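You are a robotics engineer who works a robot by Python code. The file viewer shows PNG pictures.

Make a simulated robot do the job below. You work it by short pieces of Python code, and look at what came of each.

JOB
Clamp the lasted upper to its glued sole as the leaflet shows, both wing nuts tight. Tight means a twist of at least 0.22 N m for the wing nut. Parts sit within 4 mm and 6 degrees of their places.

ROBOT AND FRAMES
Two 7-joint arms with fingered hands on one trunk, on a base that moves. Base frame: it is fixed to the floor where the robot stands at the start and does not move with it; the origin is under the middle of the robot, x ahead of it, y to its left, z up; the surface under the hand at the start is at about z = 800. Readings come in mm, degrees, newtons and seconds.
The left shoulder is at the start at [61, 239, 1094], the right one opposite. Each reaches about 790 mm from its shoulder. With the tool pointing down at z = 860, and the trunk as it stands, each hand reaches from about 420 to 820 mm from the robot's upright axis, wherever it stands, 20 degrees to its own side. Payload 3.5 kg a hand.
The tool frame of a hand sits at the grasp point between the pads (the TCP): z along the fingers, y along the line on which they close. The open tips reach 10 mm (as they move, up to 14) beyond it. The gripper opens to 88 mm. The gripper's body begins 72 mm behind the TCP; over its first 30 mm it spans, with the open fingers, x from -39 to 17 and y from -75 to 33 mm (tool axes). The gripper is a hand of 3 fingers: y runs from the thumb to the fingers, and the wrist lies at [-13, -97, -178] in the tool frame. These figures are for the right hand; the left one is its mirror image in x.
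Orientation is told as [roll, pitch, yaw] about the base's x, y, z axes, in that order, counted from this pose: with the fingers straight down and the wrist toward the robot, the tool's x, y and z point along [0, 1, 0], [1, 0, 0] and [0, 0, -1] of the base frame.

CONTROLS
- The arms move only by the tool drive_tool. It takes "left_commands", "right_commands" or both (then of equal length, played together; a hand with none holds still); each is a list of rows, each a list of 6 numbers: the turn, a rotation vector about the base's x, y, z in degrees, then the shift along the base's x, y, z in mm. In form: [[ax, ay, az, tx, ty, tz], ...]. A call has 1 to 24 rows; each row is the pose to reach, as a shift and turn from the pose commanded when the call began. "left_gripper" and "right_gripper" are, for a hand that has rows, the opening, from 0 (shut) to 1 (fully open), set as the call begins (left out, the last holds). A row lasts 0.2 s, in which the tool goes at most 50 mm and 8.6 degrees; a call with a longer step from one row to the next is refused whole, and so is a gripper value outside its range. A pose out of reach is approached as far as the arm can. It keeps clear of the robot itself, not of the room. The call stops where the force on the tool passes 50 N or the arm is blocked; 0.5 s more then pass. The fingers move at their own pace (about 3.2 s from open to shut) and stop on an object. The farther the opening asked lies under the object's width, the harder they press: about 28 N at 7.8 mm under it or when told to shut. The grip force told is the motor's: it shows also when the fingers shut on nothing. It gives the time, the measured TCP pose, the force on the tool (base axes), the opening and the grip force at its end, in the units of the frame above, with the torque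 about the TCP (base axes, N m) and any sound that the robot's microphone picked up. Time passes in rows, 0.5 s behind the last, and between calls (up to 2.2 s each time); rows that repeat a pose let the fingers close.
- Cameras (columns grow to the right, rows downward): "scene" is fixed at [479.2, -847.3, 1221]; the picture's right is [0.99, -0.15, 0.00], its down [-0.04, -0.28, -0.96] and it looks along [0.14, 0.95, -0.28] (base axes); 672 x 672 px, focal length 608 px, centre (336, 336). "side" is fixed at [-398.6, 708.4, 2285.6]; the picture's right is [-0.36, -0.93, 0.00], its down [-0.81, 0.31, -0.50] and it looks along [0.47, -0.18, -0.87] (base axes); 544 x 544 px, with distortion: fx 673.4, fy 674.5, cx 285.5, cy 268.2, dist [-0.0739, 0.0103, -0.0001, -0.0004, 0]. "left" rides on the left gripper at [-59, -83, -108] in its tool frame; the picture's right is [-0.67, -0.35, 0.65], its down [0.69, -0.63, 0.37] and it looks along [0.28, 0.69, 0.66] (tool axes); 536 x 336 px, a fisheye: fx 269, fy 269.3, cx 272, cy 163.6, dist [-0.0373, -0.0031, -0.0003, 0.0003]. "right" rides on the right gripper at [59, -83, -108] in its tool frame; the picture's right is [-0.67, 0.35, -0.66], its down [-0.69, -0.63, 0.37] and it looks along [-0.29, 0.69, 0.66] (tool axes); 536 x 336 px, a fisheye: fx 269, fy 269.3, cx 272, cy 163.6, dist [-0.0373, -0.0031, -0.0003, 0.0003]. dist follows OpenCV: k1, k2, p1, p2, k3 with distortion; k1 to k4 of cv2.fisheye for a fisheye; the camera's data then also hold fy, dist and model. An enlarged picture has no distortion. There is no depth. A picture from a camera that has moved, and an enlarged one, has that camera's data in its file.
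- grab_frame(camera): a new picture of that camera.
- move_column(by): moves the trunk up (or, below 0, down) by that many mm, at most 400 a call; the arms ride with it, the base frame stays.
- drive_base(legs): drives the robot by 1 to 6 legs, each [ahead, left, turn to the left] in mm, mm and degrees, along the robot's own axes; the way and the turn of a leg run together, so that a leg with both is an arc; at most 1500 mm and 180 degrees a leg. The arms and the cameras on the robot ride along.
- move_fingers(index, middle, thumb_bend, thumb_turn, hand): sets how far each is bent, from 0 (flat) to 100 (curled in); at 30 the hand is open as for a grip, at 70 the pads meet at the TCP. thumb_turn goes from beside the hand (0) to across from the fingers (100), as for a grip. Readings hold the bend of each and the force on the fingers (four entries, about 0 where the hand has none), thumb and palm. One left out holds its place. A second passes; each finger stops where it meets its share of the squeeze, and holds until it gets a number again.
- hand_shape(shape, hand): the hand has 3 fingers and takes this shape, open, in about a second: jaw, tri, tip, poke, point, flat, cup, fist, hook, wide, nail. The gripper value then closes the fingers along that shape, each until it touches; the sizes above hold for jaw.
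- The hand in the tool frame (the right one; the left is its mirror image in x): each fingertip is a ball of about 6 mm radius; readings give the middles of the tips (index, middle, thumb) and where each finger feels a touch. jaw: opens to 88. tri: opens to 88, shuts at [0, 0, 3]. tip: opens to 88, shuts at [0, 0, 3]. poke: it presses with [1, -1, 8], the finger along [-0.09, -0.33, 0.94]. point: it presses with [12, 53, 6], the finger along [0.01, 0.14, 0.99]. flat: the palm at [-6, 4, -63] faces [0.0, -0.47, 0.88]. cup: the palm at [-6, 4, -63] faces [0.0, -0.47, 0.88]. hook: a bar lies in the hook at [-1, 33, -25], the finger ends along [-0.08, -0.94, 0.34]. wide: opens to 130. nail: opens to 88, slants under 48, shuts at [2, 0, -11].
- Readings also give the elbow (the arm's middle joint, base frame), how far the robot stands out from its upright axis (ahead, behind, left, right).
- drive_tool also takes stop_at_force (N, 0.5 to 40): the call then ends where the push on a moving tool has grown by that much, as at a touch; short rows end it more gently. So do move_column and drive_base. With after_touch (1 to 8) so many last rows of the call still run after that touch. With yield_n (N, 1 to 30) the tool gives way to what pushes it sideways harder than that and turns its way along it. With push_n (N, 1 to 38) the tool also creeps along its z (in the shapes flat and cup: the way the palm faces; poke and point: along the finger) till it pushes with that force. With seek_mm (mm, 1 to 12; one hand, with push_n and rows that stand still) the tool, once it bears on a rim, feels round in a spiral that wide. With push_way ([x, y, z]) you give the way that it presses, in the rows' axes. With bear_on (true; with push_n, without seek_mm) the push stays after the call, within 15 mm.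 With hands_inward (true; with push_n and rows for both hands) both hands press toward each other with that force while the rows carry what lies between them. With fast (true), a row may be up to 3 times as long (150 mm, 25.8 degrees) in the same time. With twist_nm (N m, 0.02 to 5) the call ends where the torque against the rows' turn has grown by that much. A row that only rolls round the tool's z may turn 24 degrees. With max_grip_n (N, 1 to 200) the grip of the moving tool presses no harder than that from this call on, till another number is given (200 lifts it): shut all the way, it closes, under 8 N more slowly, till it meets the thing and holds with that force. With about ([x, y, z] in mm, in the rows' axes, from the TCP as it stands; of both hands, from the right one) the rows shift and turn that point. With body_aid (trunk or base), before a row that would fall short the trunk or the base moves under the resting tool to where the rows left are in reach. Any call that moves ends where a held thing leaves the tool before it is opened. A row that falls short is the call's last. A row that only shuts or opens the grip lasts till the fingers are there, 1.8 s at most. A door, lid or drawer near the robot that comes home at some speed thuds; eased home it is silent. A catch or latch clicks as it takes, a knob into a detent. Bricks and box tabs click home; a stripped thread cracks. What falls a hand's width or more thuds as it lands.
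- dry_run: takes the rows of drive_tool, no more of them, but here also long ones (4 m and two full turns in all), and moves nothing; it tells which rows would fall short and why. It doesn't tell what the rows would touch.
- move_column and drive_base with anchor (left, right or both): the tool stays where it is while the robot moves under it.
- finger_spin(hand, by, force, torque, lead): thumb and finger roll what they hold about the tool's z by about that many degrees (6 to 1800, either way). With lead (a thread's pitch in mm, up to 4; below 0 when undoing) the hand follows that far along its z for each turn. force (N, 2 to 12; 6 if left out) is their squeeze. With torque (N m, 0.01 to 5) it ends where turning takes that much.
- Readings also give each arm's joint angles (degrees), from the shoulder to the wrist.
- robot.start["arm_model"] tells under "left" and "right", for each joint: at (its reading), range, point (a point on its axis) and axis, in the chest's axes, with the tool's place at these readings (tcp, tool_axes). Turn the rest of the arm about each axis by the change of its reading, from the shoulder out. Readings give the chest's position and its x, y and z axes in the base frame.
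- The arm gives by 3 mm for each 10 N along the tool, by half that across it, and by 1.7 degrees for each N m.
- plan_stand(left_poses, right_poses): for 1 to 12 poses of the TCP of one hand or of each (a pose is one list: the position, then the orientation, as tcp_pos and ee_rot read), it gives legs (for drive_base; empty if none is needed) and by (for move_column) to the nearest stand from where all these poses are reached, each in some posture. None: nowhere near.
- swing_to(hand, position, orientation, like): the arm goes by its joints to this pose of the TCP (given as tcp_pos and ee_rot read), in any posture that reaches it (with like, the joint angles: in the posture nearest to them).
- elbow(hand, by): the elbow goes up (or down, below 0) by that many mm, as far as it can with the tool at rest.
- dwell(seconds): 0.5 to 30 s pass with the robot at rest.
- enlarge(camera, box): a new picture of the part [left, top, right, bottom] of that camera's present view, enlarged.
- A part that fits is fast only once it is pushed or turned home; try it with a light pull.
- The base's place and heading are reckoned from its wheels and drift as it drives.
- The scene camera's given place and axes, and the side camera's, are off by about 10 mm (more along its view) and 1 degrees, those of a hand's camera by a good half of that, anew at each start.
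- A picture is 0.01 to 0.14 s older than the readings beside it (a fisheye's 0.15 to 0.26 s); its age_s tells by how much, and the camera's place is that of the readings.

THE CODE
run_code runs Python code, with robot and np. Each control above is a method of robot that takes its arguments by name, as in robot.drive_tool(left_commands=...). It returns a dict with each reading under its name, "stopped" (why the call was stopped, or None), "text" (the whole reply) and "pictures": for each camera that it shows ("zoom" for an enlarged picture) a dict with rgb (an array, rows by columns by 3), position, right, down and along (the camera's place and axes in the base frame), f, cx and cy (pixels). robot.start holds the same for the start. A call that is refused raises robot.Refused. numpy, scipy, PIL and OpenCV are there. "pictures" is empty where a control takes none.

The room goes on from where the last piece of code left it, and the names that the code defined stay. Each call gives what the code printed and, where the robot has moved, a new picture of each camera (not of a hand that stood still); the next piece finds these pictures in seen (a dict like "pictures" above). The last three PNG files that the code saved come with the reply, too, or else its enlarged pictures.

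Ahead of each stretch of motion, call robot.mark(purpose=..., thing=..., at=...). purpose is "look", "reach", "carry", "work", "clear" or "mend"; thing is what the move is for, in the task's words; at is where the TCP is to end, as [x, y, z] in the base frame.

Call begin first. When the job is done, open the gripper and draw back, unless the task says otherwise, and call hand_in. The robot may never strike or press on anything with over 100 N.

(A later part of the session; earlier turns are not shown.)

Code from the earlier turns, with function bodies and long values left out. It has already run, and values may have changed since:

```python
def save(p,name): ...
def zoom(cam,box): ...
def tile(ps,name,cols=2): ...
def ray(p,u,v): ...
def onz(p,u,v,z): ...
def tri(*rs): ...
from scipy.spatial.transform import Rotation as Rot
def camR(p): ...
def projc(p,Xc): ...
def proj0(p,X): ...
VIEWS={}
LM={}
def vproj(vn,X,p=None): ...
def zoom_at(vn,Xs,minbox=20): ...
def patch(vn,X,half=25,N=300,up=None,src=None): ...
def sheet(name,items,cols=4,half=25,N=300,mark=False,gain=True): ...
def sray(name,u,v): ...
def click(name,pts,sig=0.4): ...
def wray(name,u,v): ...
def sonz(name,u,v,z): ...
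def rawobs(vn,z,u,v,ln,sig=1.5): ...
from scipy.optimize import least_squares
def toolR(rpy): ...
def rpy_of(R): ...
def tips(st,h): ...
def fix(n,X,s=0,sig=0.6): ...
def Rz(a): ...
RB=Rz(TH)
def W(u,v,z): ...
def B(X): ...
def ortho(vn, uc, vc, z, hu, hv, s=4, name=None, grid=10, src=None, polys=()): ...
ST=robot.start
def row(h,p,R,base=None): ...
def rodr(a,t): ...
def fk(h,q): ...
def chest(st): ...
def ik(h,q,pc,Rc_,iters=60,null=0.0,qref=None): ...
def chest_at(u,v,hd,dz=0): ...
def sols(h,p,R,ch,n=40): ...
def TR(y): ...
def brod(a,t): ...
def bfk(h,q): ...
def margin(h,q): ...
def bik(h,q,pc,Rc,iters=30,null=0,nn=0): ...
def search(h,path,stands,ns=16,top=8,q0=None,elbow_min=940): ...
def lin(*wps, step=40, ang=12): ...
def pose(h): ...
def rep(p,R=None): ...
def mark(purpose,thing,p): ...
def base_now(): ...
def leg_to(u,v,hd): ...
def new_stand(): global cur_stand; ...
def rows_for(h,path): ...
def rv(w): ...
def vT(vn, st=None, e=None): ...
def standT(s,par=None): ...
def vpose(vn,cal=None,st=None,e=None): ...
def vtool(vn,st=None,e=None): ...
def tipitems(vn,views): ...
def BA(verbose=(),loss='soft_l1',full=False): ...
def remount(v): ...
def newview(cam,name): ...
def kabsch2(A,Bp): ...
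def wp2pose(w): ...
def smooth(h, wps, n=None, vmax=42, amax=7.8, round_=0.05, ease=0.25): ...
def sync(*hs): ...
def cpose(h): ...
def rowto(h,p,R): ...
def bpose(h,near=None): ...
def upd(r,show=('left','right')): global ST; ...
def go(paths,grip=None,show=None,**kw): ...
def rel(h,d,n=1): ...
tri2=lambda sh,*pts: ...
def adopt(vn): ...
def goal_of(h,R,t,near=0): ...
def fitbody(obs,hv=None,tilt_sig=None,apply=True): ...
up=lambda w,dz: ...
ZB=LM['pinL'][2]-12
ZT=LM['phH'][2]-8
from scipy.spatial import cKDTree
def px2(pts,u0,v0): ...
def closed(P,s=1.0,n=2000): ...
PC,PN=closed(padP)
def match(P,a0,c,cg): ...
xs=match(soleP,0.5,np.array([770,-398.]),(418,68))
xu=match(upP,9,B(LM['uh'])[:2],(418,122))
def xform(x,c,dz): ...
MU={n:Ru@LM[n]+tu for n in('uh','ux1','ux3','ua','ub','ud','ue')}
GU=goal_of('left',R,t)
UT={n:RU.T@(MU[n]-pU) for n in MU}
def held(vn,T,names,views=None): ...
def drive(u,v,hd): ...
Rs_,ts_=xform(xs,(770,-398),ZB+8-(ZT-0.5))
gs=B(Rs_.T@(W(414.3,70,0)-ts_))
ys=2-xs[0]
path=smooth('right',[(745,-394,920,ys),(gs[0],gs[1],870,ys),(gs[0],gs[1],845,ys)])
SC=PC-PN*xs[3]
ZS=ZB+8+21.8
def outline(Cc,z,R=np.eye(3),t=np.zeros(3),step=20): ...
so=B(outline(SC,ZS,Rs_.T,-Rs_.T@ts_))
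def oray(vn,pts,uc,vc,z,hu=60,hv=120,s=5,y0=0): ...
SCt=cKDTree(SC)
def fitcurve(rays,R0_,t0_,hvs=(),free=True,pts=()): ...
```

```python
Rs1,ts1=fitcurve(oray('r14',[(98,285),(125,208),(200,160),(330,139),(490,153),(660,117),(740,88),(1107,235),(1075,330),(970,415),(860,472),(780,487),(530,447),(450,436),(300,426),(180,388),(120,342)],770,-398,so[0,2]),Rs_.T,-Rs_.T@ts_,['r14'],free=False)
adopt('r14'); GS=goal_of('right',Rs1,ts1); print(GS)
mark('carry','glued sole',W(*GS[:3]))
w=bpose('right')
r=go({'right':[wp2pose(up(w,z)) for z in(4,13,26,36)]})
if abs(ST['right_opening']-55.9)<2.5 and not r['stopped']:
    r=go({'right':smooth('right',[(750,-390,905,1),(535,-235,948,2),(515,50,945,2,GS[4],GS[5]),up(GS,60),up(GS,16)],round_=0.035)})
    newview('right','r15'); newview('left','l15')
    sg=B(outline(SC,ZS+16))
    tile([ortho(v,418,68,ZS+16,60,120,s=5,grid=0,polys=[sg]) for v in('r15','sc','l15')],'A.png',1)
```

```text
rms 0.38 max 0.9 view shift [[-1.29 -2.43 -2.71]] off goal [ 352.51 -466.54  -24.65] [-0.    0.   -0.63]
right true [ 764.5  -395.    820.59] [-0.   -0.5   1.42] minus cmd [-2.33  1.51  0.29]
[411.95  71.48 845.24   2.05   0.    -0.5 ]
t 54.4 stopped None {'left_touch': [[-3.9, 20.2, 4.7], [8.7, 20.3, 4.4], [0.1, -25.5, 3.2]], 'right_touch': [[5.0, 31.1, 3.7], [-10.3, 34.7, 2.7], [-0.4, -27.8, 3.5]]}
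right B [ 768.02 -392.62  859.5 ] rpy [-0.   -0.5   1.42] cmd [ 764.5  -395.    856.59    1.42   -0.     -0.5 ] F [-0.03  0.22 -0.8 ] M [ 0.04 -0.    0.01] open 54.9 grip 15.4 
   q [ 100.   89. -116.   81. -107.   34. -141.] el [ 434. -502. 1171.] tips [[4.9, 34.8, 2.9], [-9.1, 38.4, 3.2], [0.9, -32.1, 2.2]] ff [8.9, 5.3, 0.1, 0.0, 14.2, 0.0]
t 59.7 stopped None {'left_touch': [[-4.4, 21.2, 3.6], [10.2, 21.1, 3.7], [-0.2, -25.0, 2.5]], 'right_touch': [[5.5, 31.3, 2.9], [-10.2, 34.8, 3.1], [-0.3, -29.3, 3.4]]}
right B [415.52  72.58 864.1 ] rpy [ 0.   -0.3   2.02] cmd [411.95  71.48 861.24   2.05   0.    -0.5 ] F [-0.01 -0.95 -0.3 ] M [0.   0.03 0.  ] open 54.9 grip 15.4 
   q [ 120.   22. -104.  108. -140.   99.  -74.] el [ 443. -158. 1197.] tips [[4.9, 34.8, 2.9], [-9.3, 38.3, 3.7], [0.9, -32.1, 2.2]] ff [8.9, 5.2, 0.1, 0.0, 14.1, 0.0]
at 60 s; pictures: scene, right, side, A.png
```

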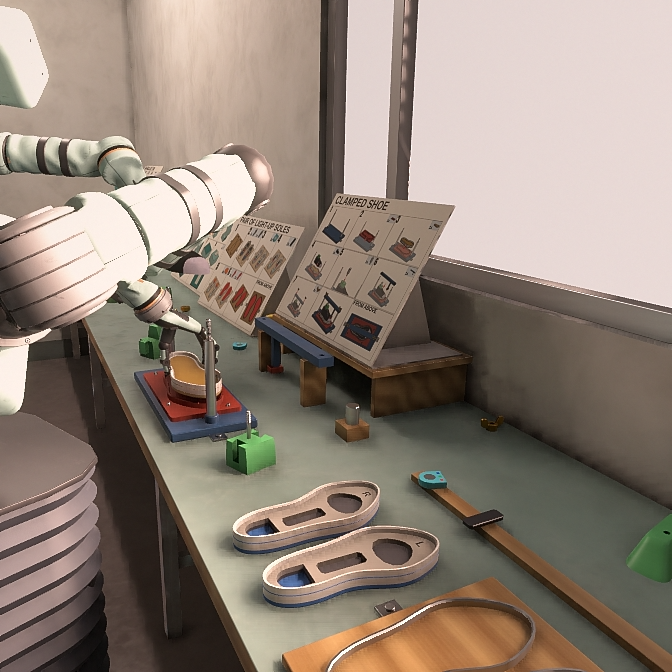

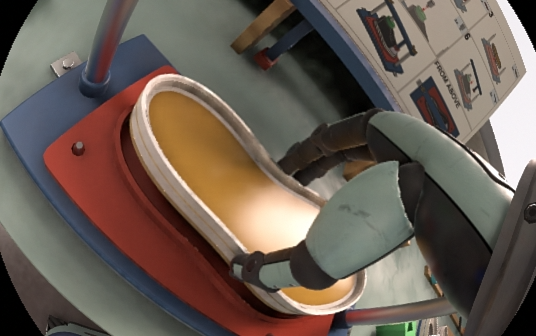

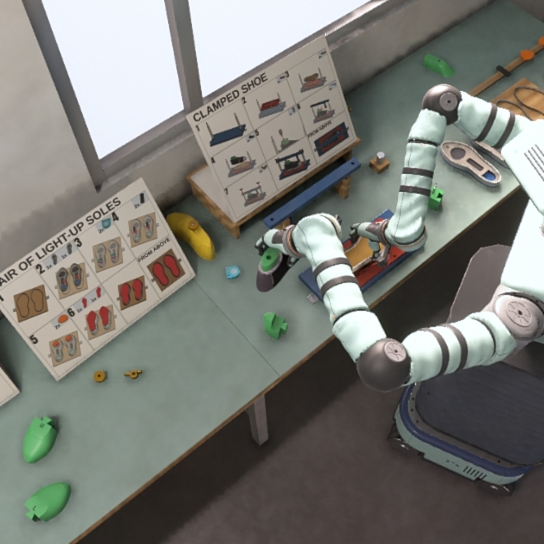

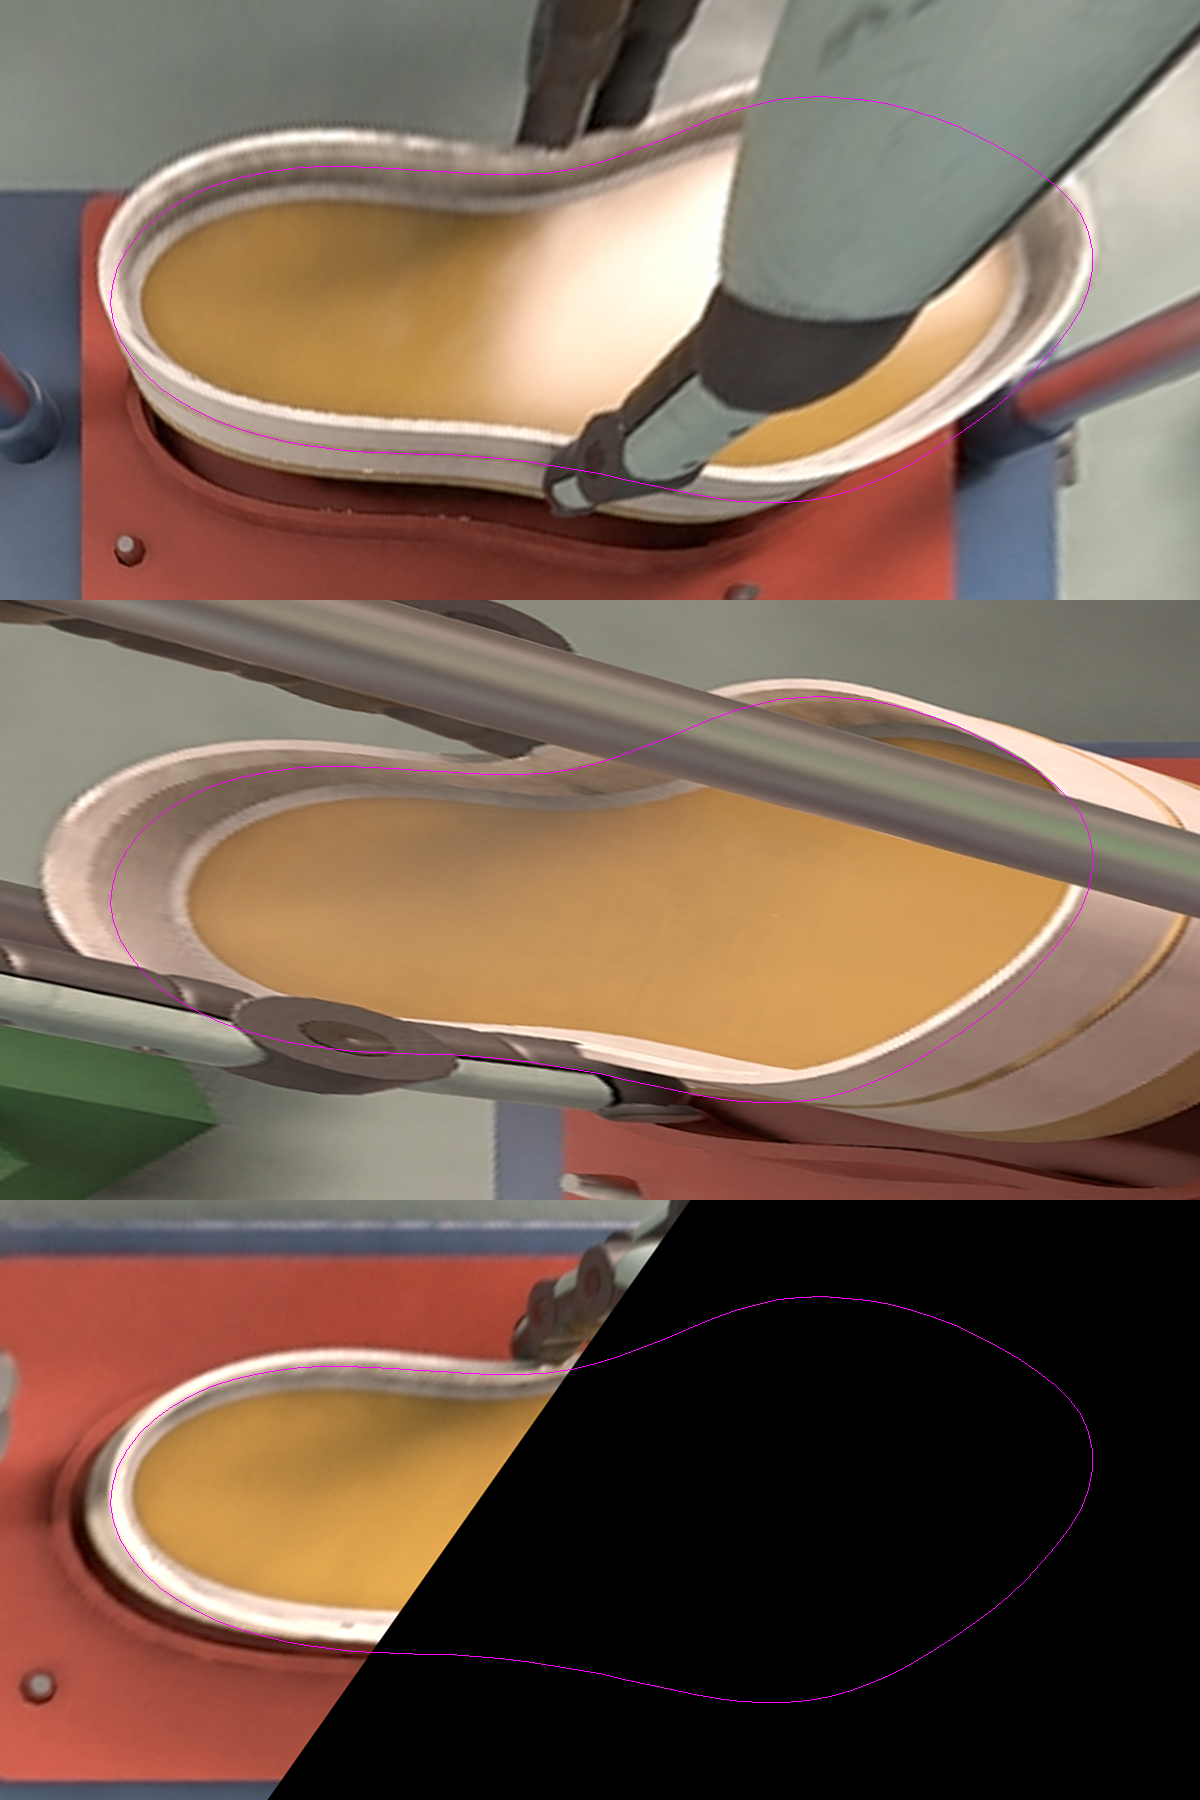

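```python
A_=(418,68,ZS+16)
rays=oray('r15',[(98,270),(125,200),(200,152),(340,127),(490,144),(660,113),(740,82),(1095,235),(1060,325),(970,405),(860,465),(770,482),(530,440),(450,430),(300,419),(180,381),(120,333)],*A_)
rays+=oray('sc',[(41,875),(70,812),(160,760),(290,739),(430,750),(730,688),(805,678),(900,694),(1050,925),(950,1010),(850,1066),(740,1084),(620,1061)],*A_,y0=600)
rays+=oray('l15',[(140,1420),(220,1370),(330,1350),(480,1360),(106,1490)],*A_,y0=1200)
pts=[(v,x[1:],LM['pinL']) for v,x in(('r15',oray('r15',[(125,543)],*A_)[0]),('l15',oray('l15',[(41,1685)],*A_,y0=1200)[0]))]
R,t=fitcurve(rays,np.eye(3),np.array([0,0,17.]),['r15','l15'],pts=pts)
adopt('r15'); GS=goal_of('right',R,t); print(GS)
r=go({'right':[wp2pose(up(GS,z)) for z in(14,10.5)]})
newview('right','r16'); newview('left','l16')
sg=B(outline(SC,ZS+10.5))
tile([ortho(v,418,68,ZS+10.5,60,120,s=5,grid=0,polys=[sg]) for v in('r16','sc','l16')],'A.png',1)
```

```text
rms 0.31 max 0.88 view shift [[-0.59 -0.57 -0.45]
 [-0.14 -0.66  1.14]] off goal [ 2.64  0.52 18.2 ] [1.07 0.09 0.32]
right true [414.92  72.02 863.65] [ 0.   -0.3   2.02] minus cmd [2.98 0.54 2.4 ]
[412.31  71.51 845.37   1.71  -1.07  -0.36]
t 60.6 stopped None {'left_touch': [[-3.7, 21.0, 4.4], [10.2, 21.2, 4.4], [2.4, -25.5, 3.1]], 'right_touch': [[5.0, 30.6, 2.7], [-10.2, 34.7, 3.2], [0.2, -29.2, 2.7]]}
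right B [412.58  71.19 856.1 ] rpy [-0.7  -0.5   1.92] cmd [412.31  71.51 855.87   1.71  -1.07  -0.36] F [-0.5   0.39 -0.8 ] M [ 0.01 -0.01  0.  ] open 54.9 grip 15.1 
   q [ 120.   21. -104.  108. -140.   99.  -73.] el [ 442. -149. 1191.] tips [[4.9, 34.8, 2.9], [-9.3, 38.3, 3.7], [0.9, -32.1, 2.2]] ff [8.8, 5.3, 0.0, 0.0, 14.2, 0.0]
at 61 s; pictures: scene, right, side, A.png
```

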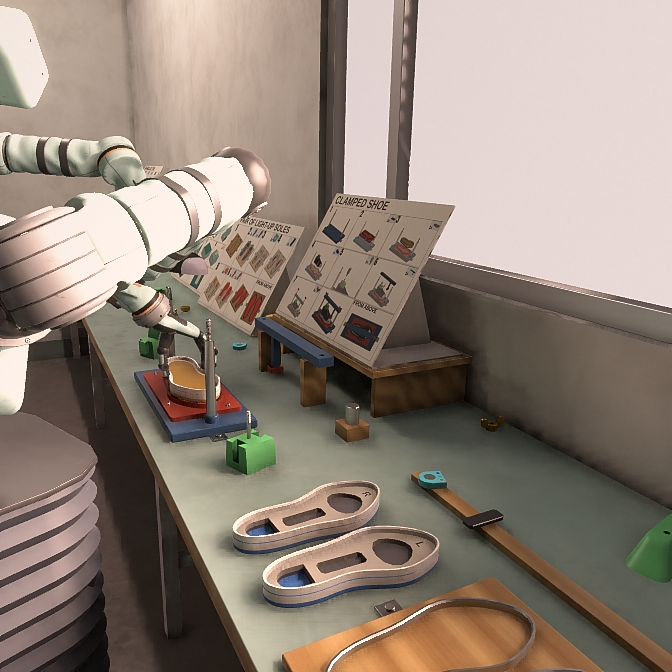

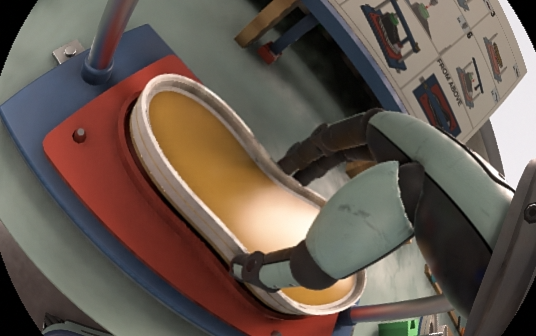

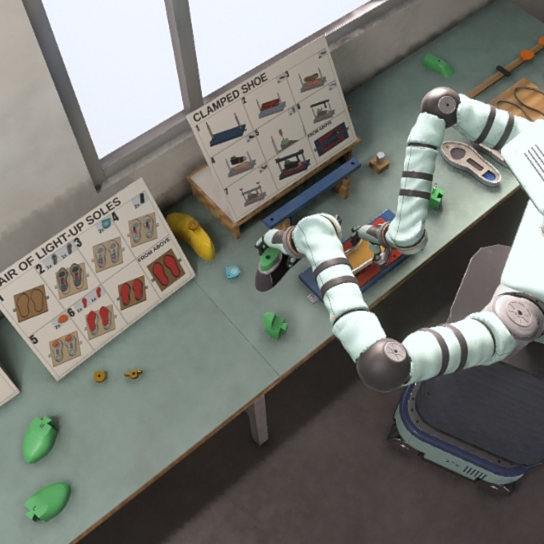

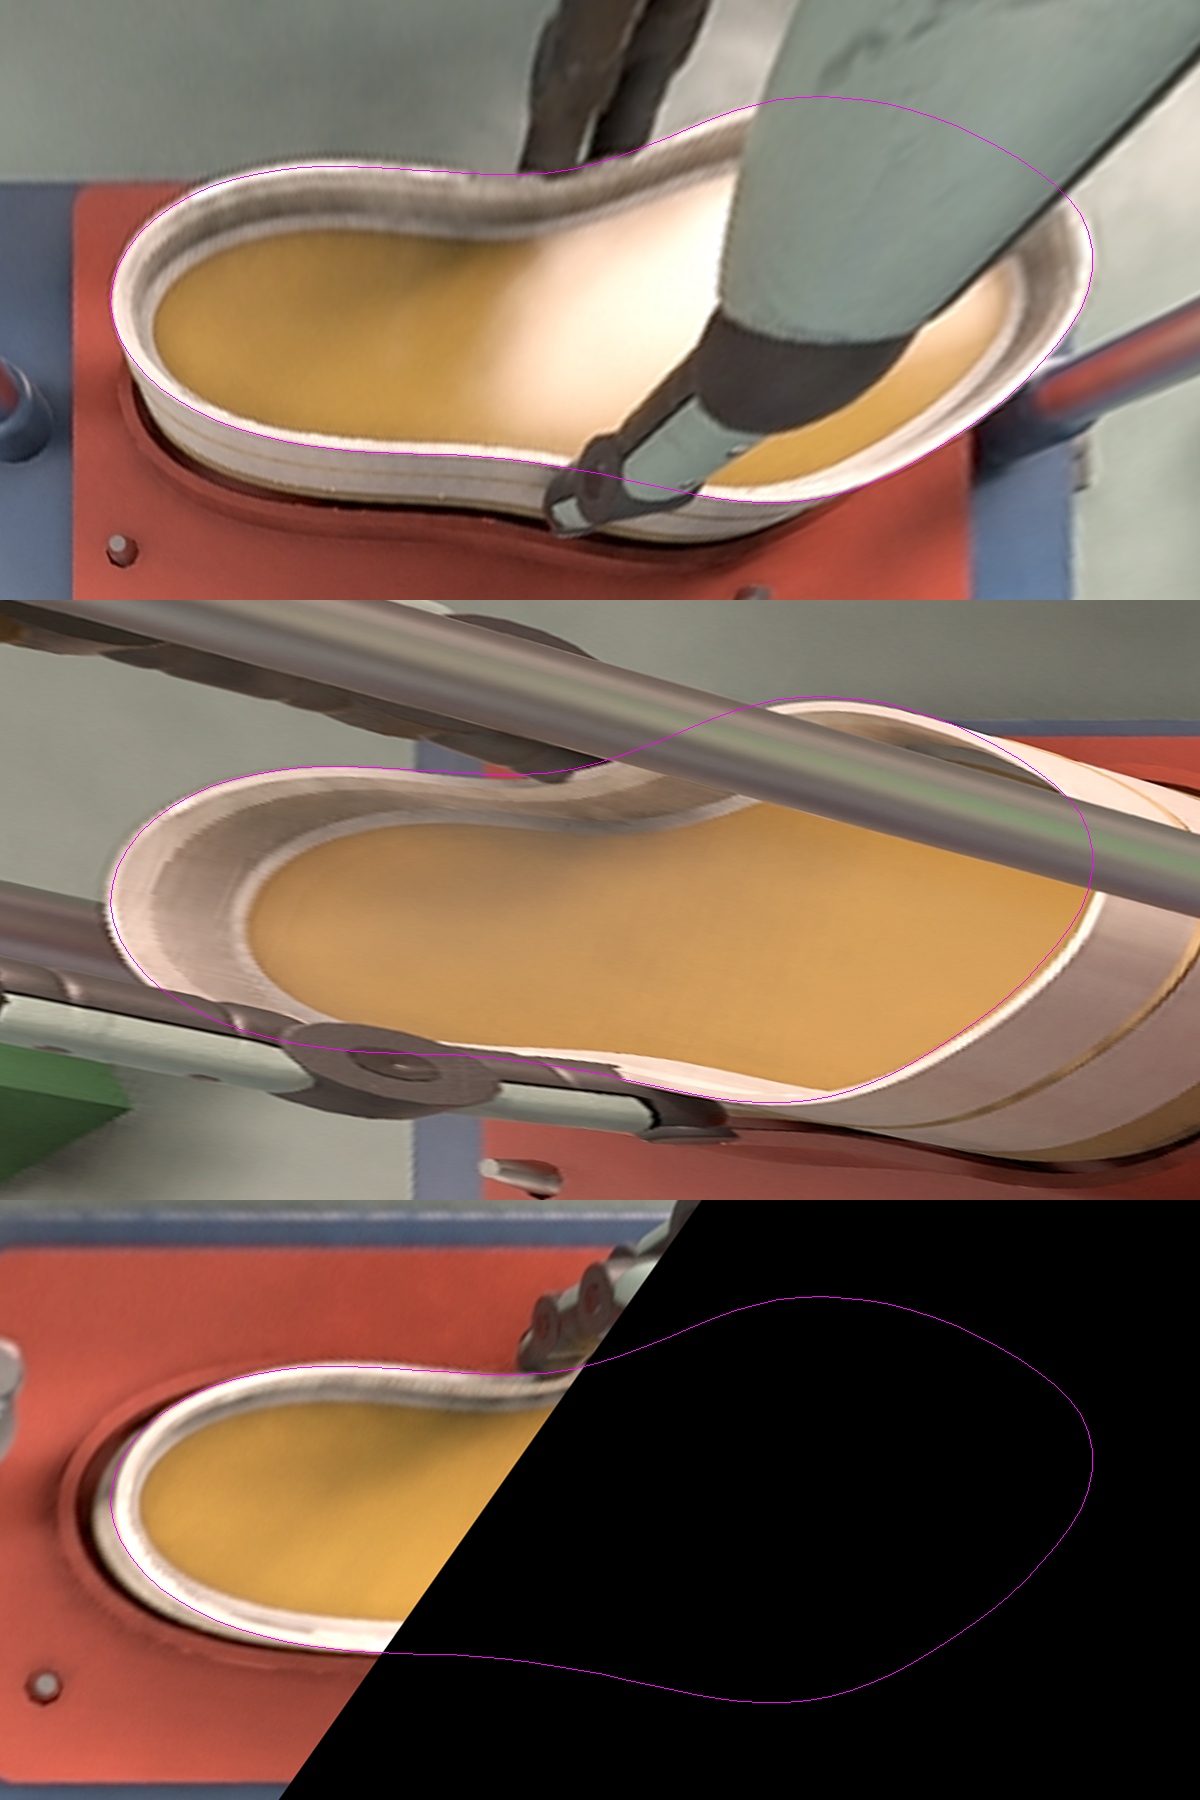

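```python
GS[0]+=0.3
r=go({'right':[wp2pose(up(GS,z)) for z in(7,3.5,1,-0.8)]},stop_at_force=6)
newview('right','r17'); newview('left','l17')
sg=B(outline(SC,ZS))
tile([ortho(v,418,68,ZS,60,120,s=5,grid=0,polys=[sg]) for v in('sc','l17')],'A.png',1)
sheet('B',[('sc','pin',LM['pin']-[0,0,22]),('sd','pin',LM['pin']-[0,0,22])],half=40,N=480,cols=2)
```

```text
t 61.7 stopped None {'left_touch': [[-4.6, 20.8, 4.5], [10.1, 21.2, 3.9], [1.4, -26.1, 3.2]], 'right_touch': [[5.2, 32.0, 3.1], [-9.9, 34.1, 2.7], [-0.2, -27.8, 3.9]]}
right B [410.66  71.76 846.7 ] rpy [-0.7  -0.5   1.92] cmd [412.61  71.51 844.57   1.71  -1.07  -0.36] F [1.12 1.41 1.3 ] M [-0.03  0.02  0.05] open 53.9 grip 14.9 
   q [ 119.   20. -105.  108. -141.   99.  -72.] el [ 441. -147. 1186.] tips [[4.9, 34.8, 2.9], [-9.5, 39.1, 3.2], [0.9, -32.1, 2.2]] ff [9.2, 5.8, 0.0, 0.0, 13.8, 0.0]
at 62 s; pictures: scene, right, side, A.png, B.png
```

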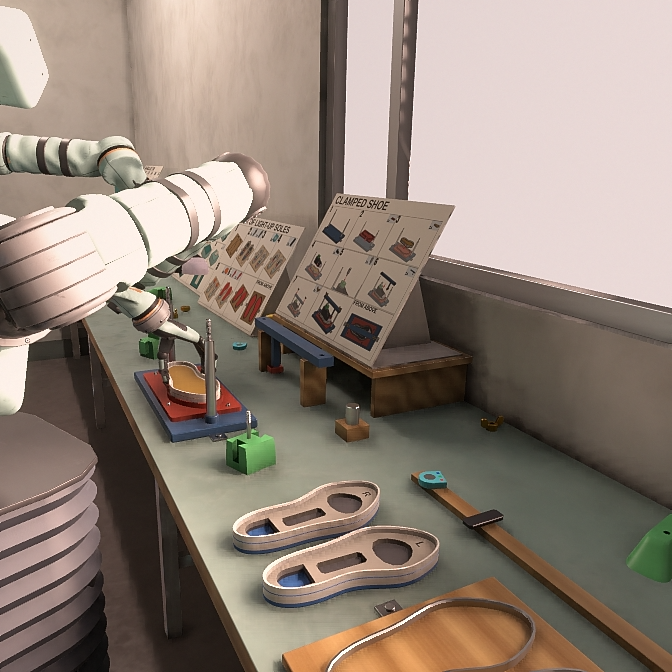

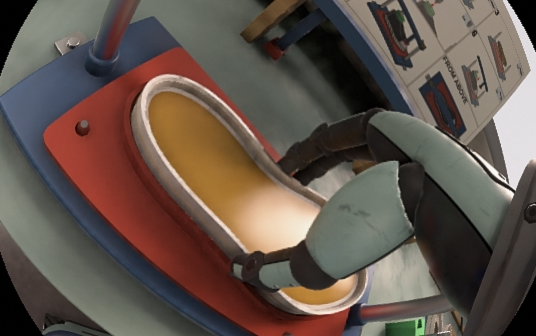

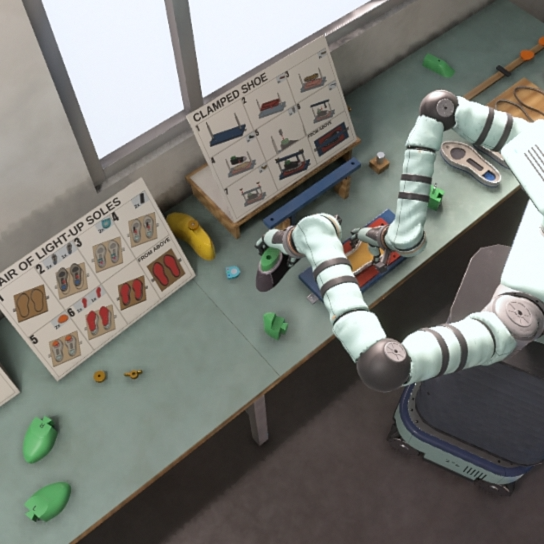

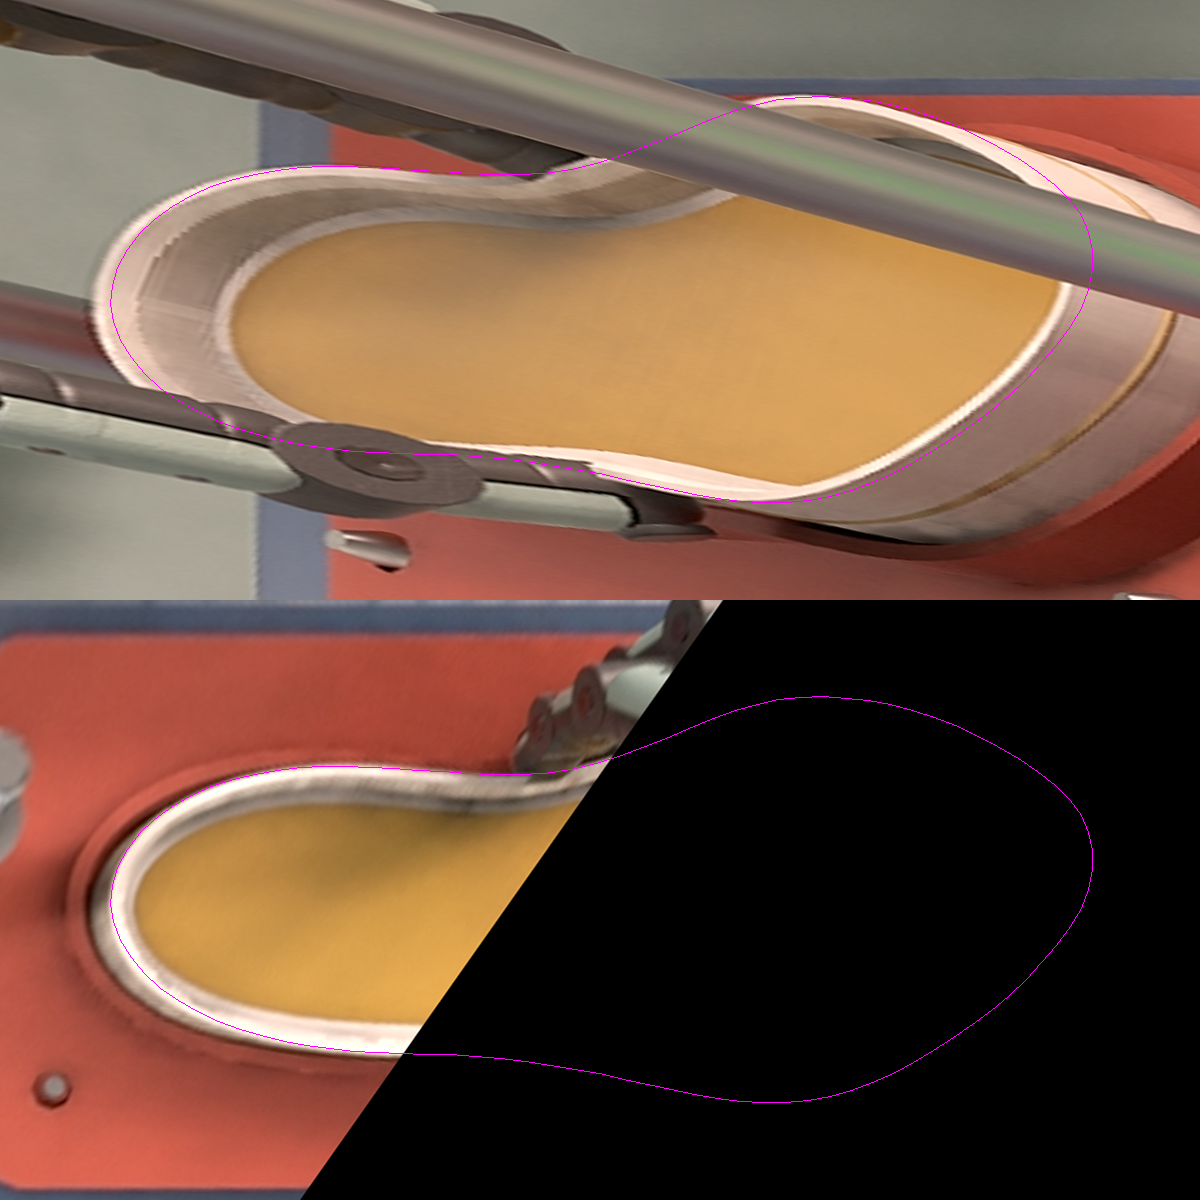

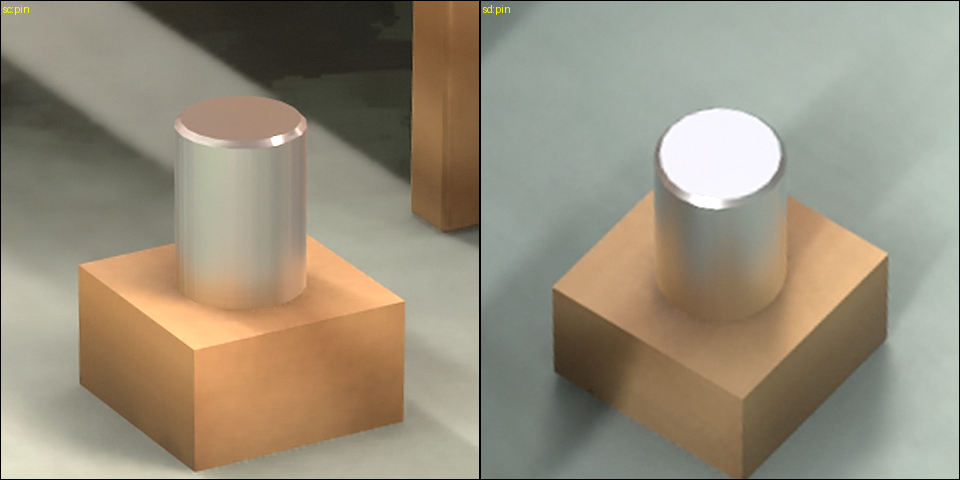

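```python
mark('clear','glued sole',W(412,71,900))
r=go({'right':rel('right',(0,0,0),1)},grip={'right':74/88},show=())
w=bpose('right'); pn=B(LM['pin'])
pr=smooth('right',[(w[0],w[1],895,1),(505,45,955,0),(550,-130,955,-7),(pn[0],pn[1],915,-10),(pn[0],pn[1],885,-10)],n=16)
GU2=GU+np.r_[0,0,0,0,-0.7,0]
pl=smooth('left',[(430,200,1048,8,-3,0),up(GU2+np.r_[0,8,0,0,0,0],182),up(GU2,150),up(GU2,24)],n=15,round_=0.035)
pr=pr+[pr[-1]]*6; pl=[cpose('left')]*7+pl
print(robot.dry_run(right_commands=rows_for('right',pr),left_commands=rows_for('left',pl))['text'])
print(np.array([np.r_[B(p),rpy_of(RB.T@R_)] for p,R_ in pl[7:]]).round(0))
```

```text
t 63.2 stopped None {'left_mean force': [-0.02, -0.2, -4.36], 'left_touch': [[-4.1, 20.9, 3.8], [10.0, 21.6, 3.6], [1.2, -26.0, 2.7]], 'right_mean force': [0.28, 0.53, 0.61]}
every row is in reach
left fingertips at the last pose, as now bent (base frame): [[390.0, 217.0, 887.0], [385.0, 231.0, 886.0], [338.0, 206.0, 886.0]]
right fingertips at the last pose, as now bent (base frame): [[680.0, 44.0, 882.0], [683.0, 30.0, 883.0], [595.0, 24.0, 883.0]]
[[ 452.  306. 1037.   -0.   -0.   19.]
 [ 448.  285. 1039.   -1.   -0.   17.]
 [ 442.  256. 1042.   -2.   -0.   14.]
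 [ 436.  227. 1045.   -2.   -0.   11.]
 [ 430.  198. 1047.   -3.   -0.    8.]
 [ 426.  168. 1048.   -3.   -0.    5.]
 [ 422.  139. 1047.   -4.   -0.    2.]
 [ 418.  109. 1046.   -4.   -1.   -0.]
 [ 416.   89. 1034.   -5.   -1.   -2.]
 [ 416.   83. 1006.   -5.   -1.   -2.]
 [ 416.   82.  977.   -5.   -1.   -2.]
 [ 416.   82.  947.   -5.   -1.   -2.]
 [ 416.   82.  917.   -5.   -1.   -2.]
 [ 416.   82.  898.   -5.   -1.   -2.]
 [ 416.   82.  888.   -5.   -1.   -2.]]
at 63 s; pictures: scene, right, side
```

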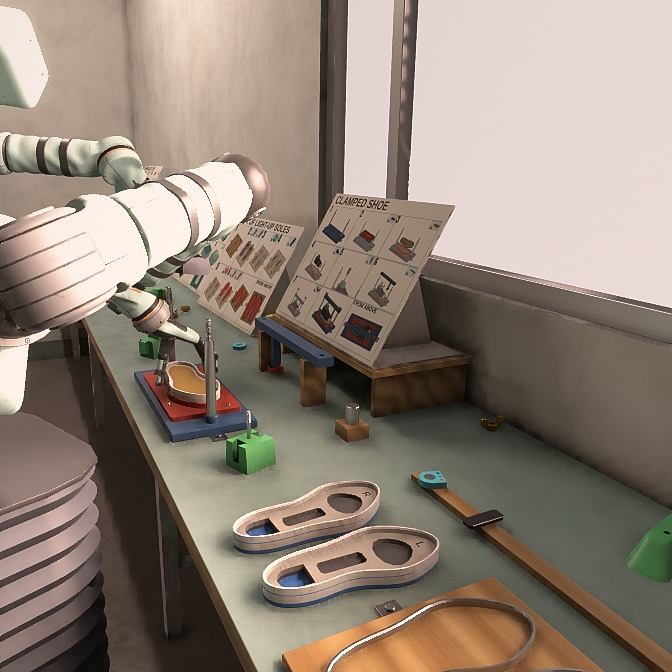

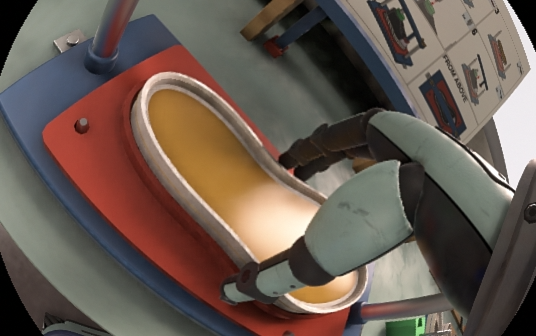

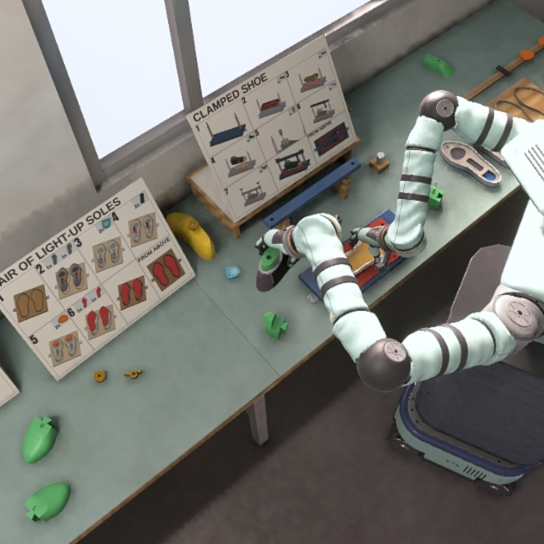

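```python
mark('carry','lasted upper',W(*GU[:3]))
r=go({'right':pr,'left':pl})
newview('left','l18'); newview('right','r18')
sheet('A',held('l18',UT,('ua','ub','ud','ue','uh'),['l18','sc'])+held('l18',UT,('uh','ub'),['sd'])+[('l18',n) for n in('pinL','pinN','pinF')]+[('r18',n) for n in('pin','beamR','lfBR','nutR')],half=15,mark=True,cols=5)
tile([ortho(v,418,68,ZS+1.2,60,120,s=5,grid=0,polys=[sg]) for v in('sc','l18')],'B.png',1)
```

```text
t 68.6 stopped None {'left_touch': [[-3.8, 21.4, 3.5], [9.8, 21.7, 4.0], [-0.3, -25.7, 3.1]]}
right B [ 613.38 -183.41  887.4 ] rpy [-0.1  -0.1  -9.88] cmd [ 612.66 -182.22  885.    -10.      0.      0.  ] F [ 0.47 -0.48 -0.3 ] M [-0.02 -0.    0.  ] open 74.9 grip 0.0 
   q [ 115.   75. -115.  120. -146.   82.  -91.] el [ 461. -423. 1207.] tips [[5.3, 43.2, 4.2], [-8.9, 44.1, 3.3], [0.0, -44.3, 3.3]] ff [0.0, 0.0, 0.1, 0.1, 0.0, 0.0]
left B [415.39  82.07 889.3 ] rpy [-4.5  -0.6  -2.18] cmd [416.    82.15 888.49  -2.1   -4.66  -0.72] F [-0.75  0.89 -4.7 ] M [0.01 0.03 0.01] open 33.0 grip 24.8 
   q [ 103.   57.  -93.  128. -149.   67. -112.] el [ 186.  353. 1157.] tips [[-4.3, 24.5, 2.4], [9.9, 23.9, 2.8], [1.7, -28.5, 2.5]] ff [14.3, 8.7, 0.1, 0.0, 23.2, 0.1]
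at 69 s; pictures: scene, right, left, side, A.png, B.png
```

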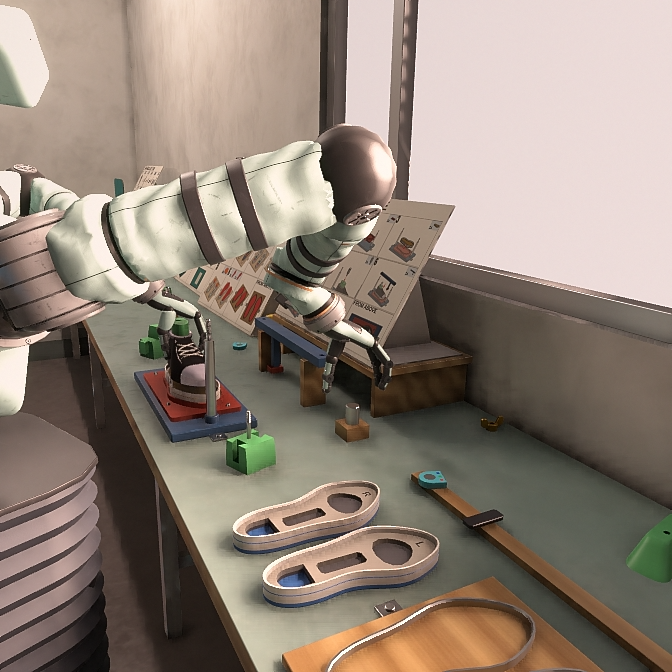

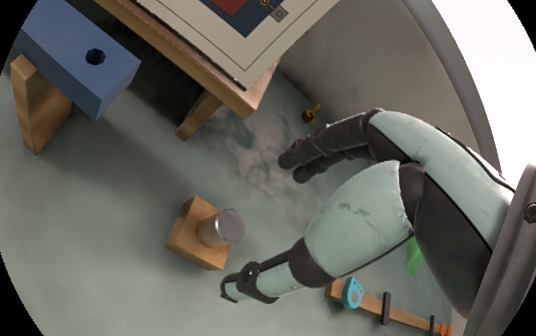

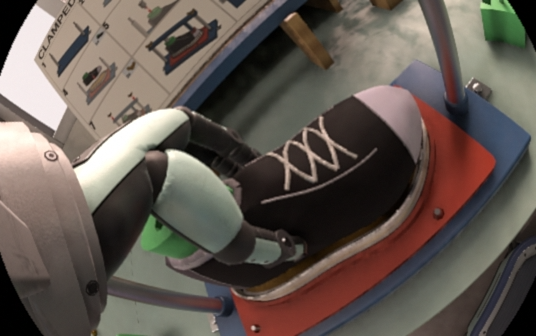

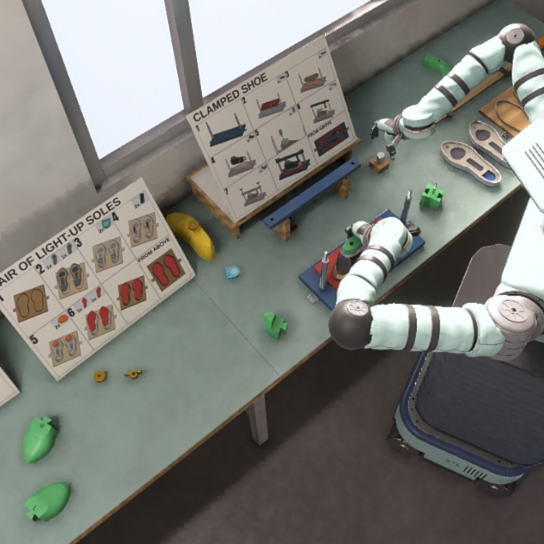

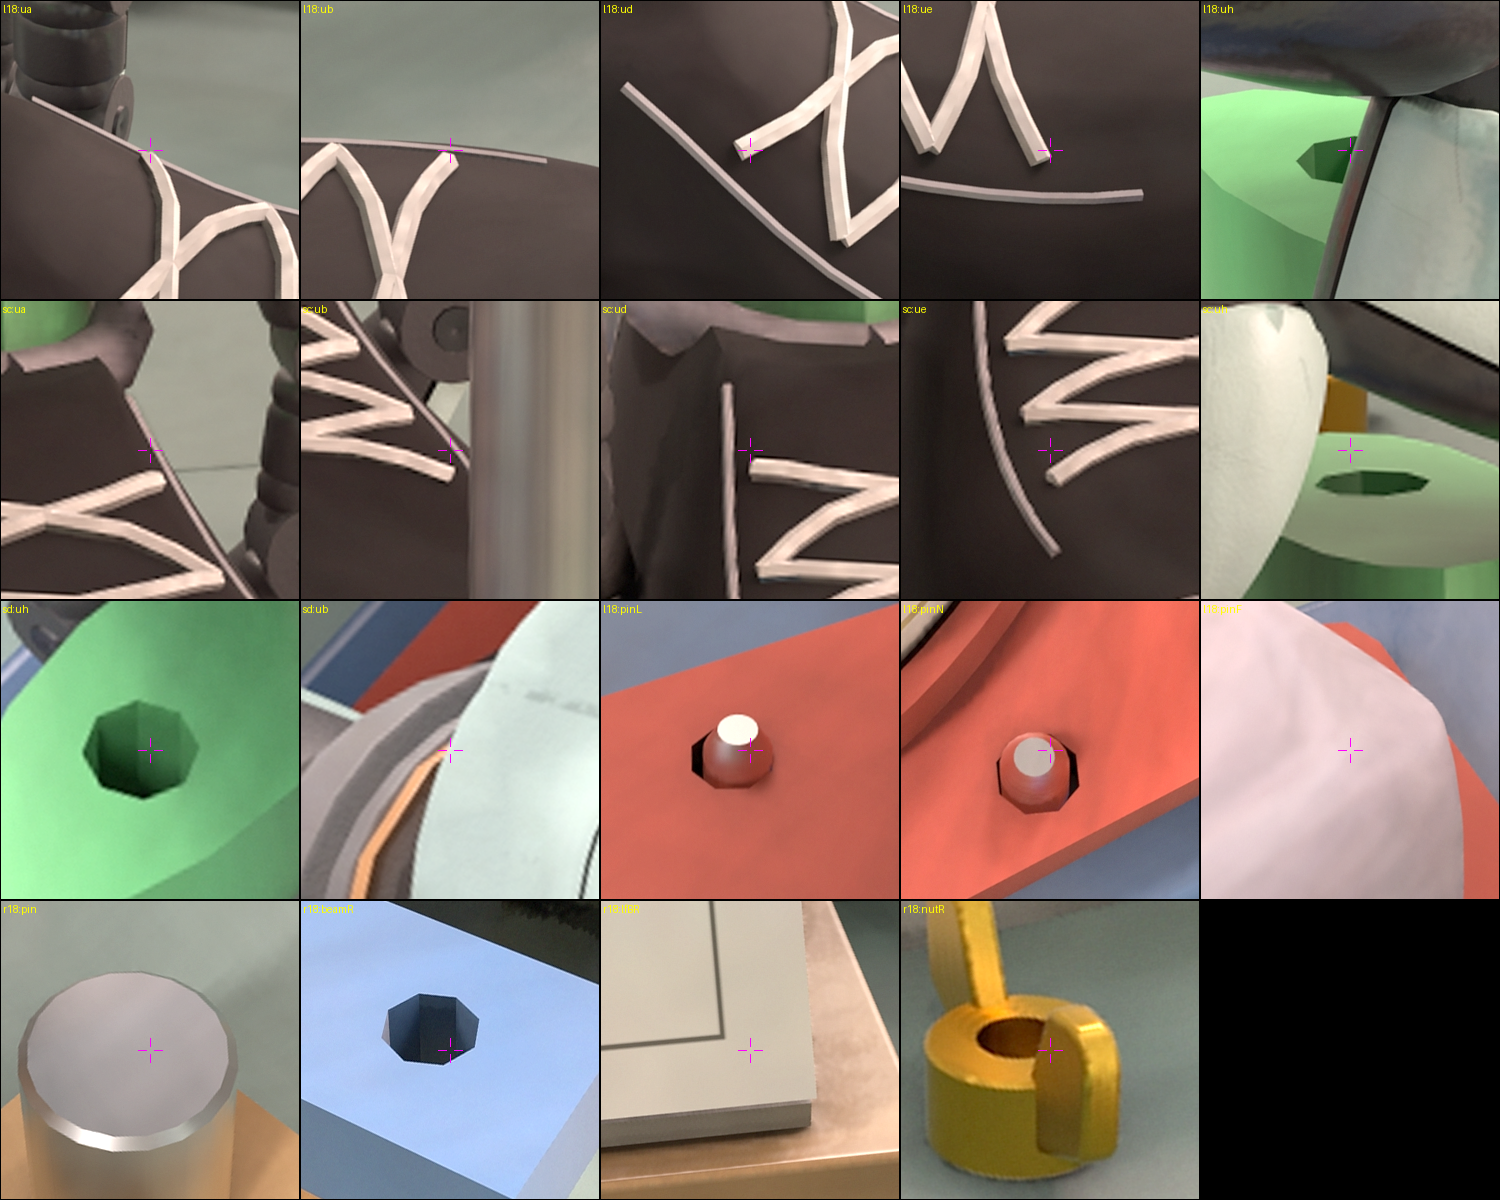

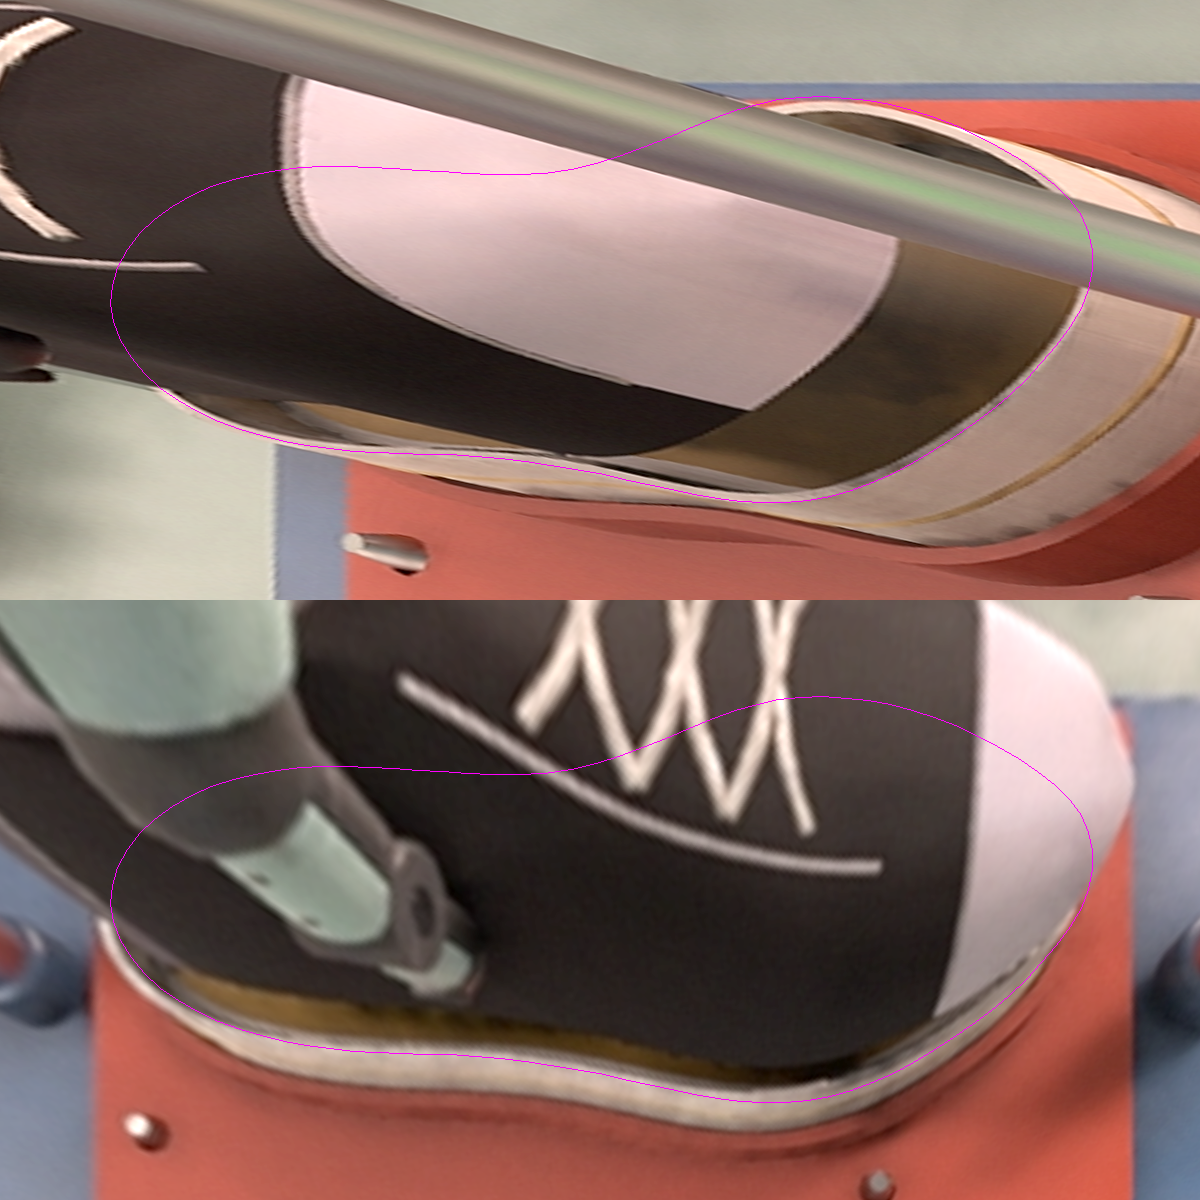

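```python
click('A',[(737,730),(1034,757),(128,1054),(430,1029),(723,1037),(1018,1039)],0.25)
BA(['pin']); adopt('r18')
R,t=fitbody([('A',146,155,MU['ua']),('A',453,158,MU['ub']),('A',739,152,MU['ud']),('A',1042,160,MU['ue']),('A',163,479,MU['ua']),('A',453,474,MU['ub']),('A',752,467,MU['ud']),('A',1052,479,MU['ue']),('A',1372,483,MU['uh']),('A',141,749,MU['uh']),('A',737,730,LM['pinL'],1),('A',1034,757,LM['pinN'],1)],'l18')
adopt('l18'); GU=goal_of('left',R,t); GU[0]-=0.3; print(GU)
r=go({'left':[wp2pose(up(GU,z)) for z in(17,12.5)]})
newview('left','l19')
UC=PC-PN*xu[3]; ug=B(outline(UC,0)); zb=ZB+21+12.5
tile([ortho(v,418,68,zb,60,120,s=5,grid=0,polys=[ug]) for v in('sc','l19','sd')],'B.png',1)
```

```text
cost 47.3 obs 131 bad [('sc', 'L1m', 1.4), ('sd', 'L1i', 1.4), ('sc', 'l2t', 1.9)]
stand 2 [-2.65  1.19] -0.5
l18 err [-0.01 -0.01 -0.02] [ 0.39 -0.93 -0.86]
r18 err [-0.01  0.04 -0.06] [-0.37 -1.21 -1.03]
pin [ 612.68 -182.13  852.42] sc:0.1 sd:0.1 l0:0.0 r0:0.1 r1:0.0 r2:0.0 r12:0.1 r18:0.1
right true [ 612.75 -185.86  886.37] [-0.12 -0.06 -9.99] minus cmd [ 0.33 -2.4   1.37]
res [0.1, 0.3, 0.3, 0.1, 0.4, 0.1, 1.0, 0.6, 0.2, 0.0, 0.1, 0.1] view shift [[ 0.11  0.02 -0.34]] 
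 body off goal: shift [-0.   -1.16 22.91] rpy [-1.16 -0.02 -1.54]
left true [415.91  80.12 888.1 ] [-4.51 -0.61 -2.26] minus cmd [-0.12 -0.99 -0.39]
[415.03  81.77 865.63  -0.73  -3.35  -0.58]
t 69.3 stopped None {'left_touch': [[-3.9, 21.0, 3.4], [9.7, 20.4, 3.8], [0.4, -25.8, 3.0]]}
left B [413.59  83.38 878.4 ] rpy [-3.4  -0.6  -0.83] cmd [415.03  81.77 878.13  -0.73  -3.35  -0.58] F [-0.35 -0.09 -4.8 ] M [0.01 0.02 0.01] open 33.0 grip 24.6 
   q [ 103.   56.  -94.  129. -152.   70. -111.] el [ 193.  348. 1156.] tips [[-4.3, 24.5, 2.4], [9.9, 23.9, 2.8], [1.7, -28.5, 2.5]] ff [14.3, 8.7, 0.0, 0.1, 23.1, 0.1]
at 69 s; pictures: scene, left, side, B.png
```

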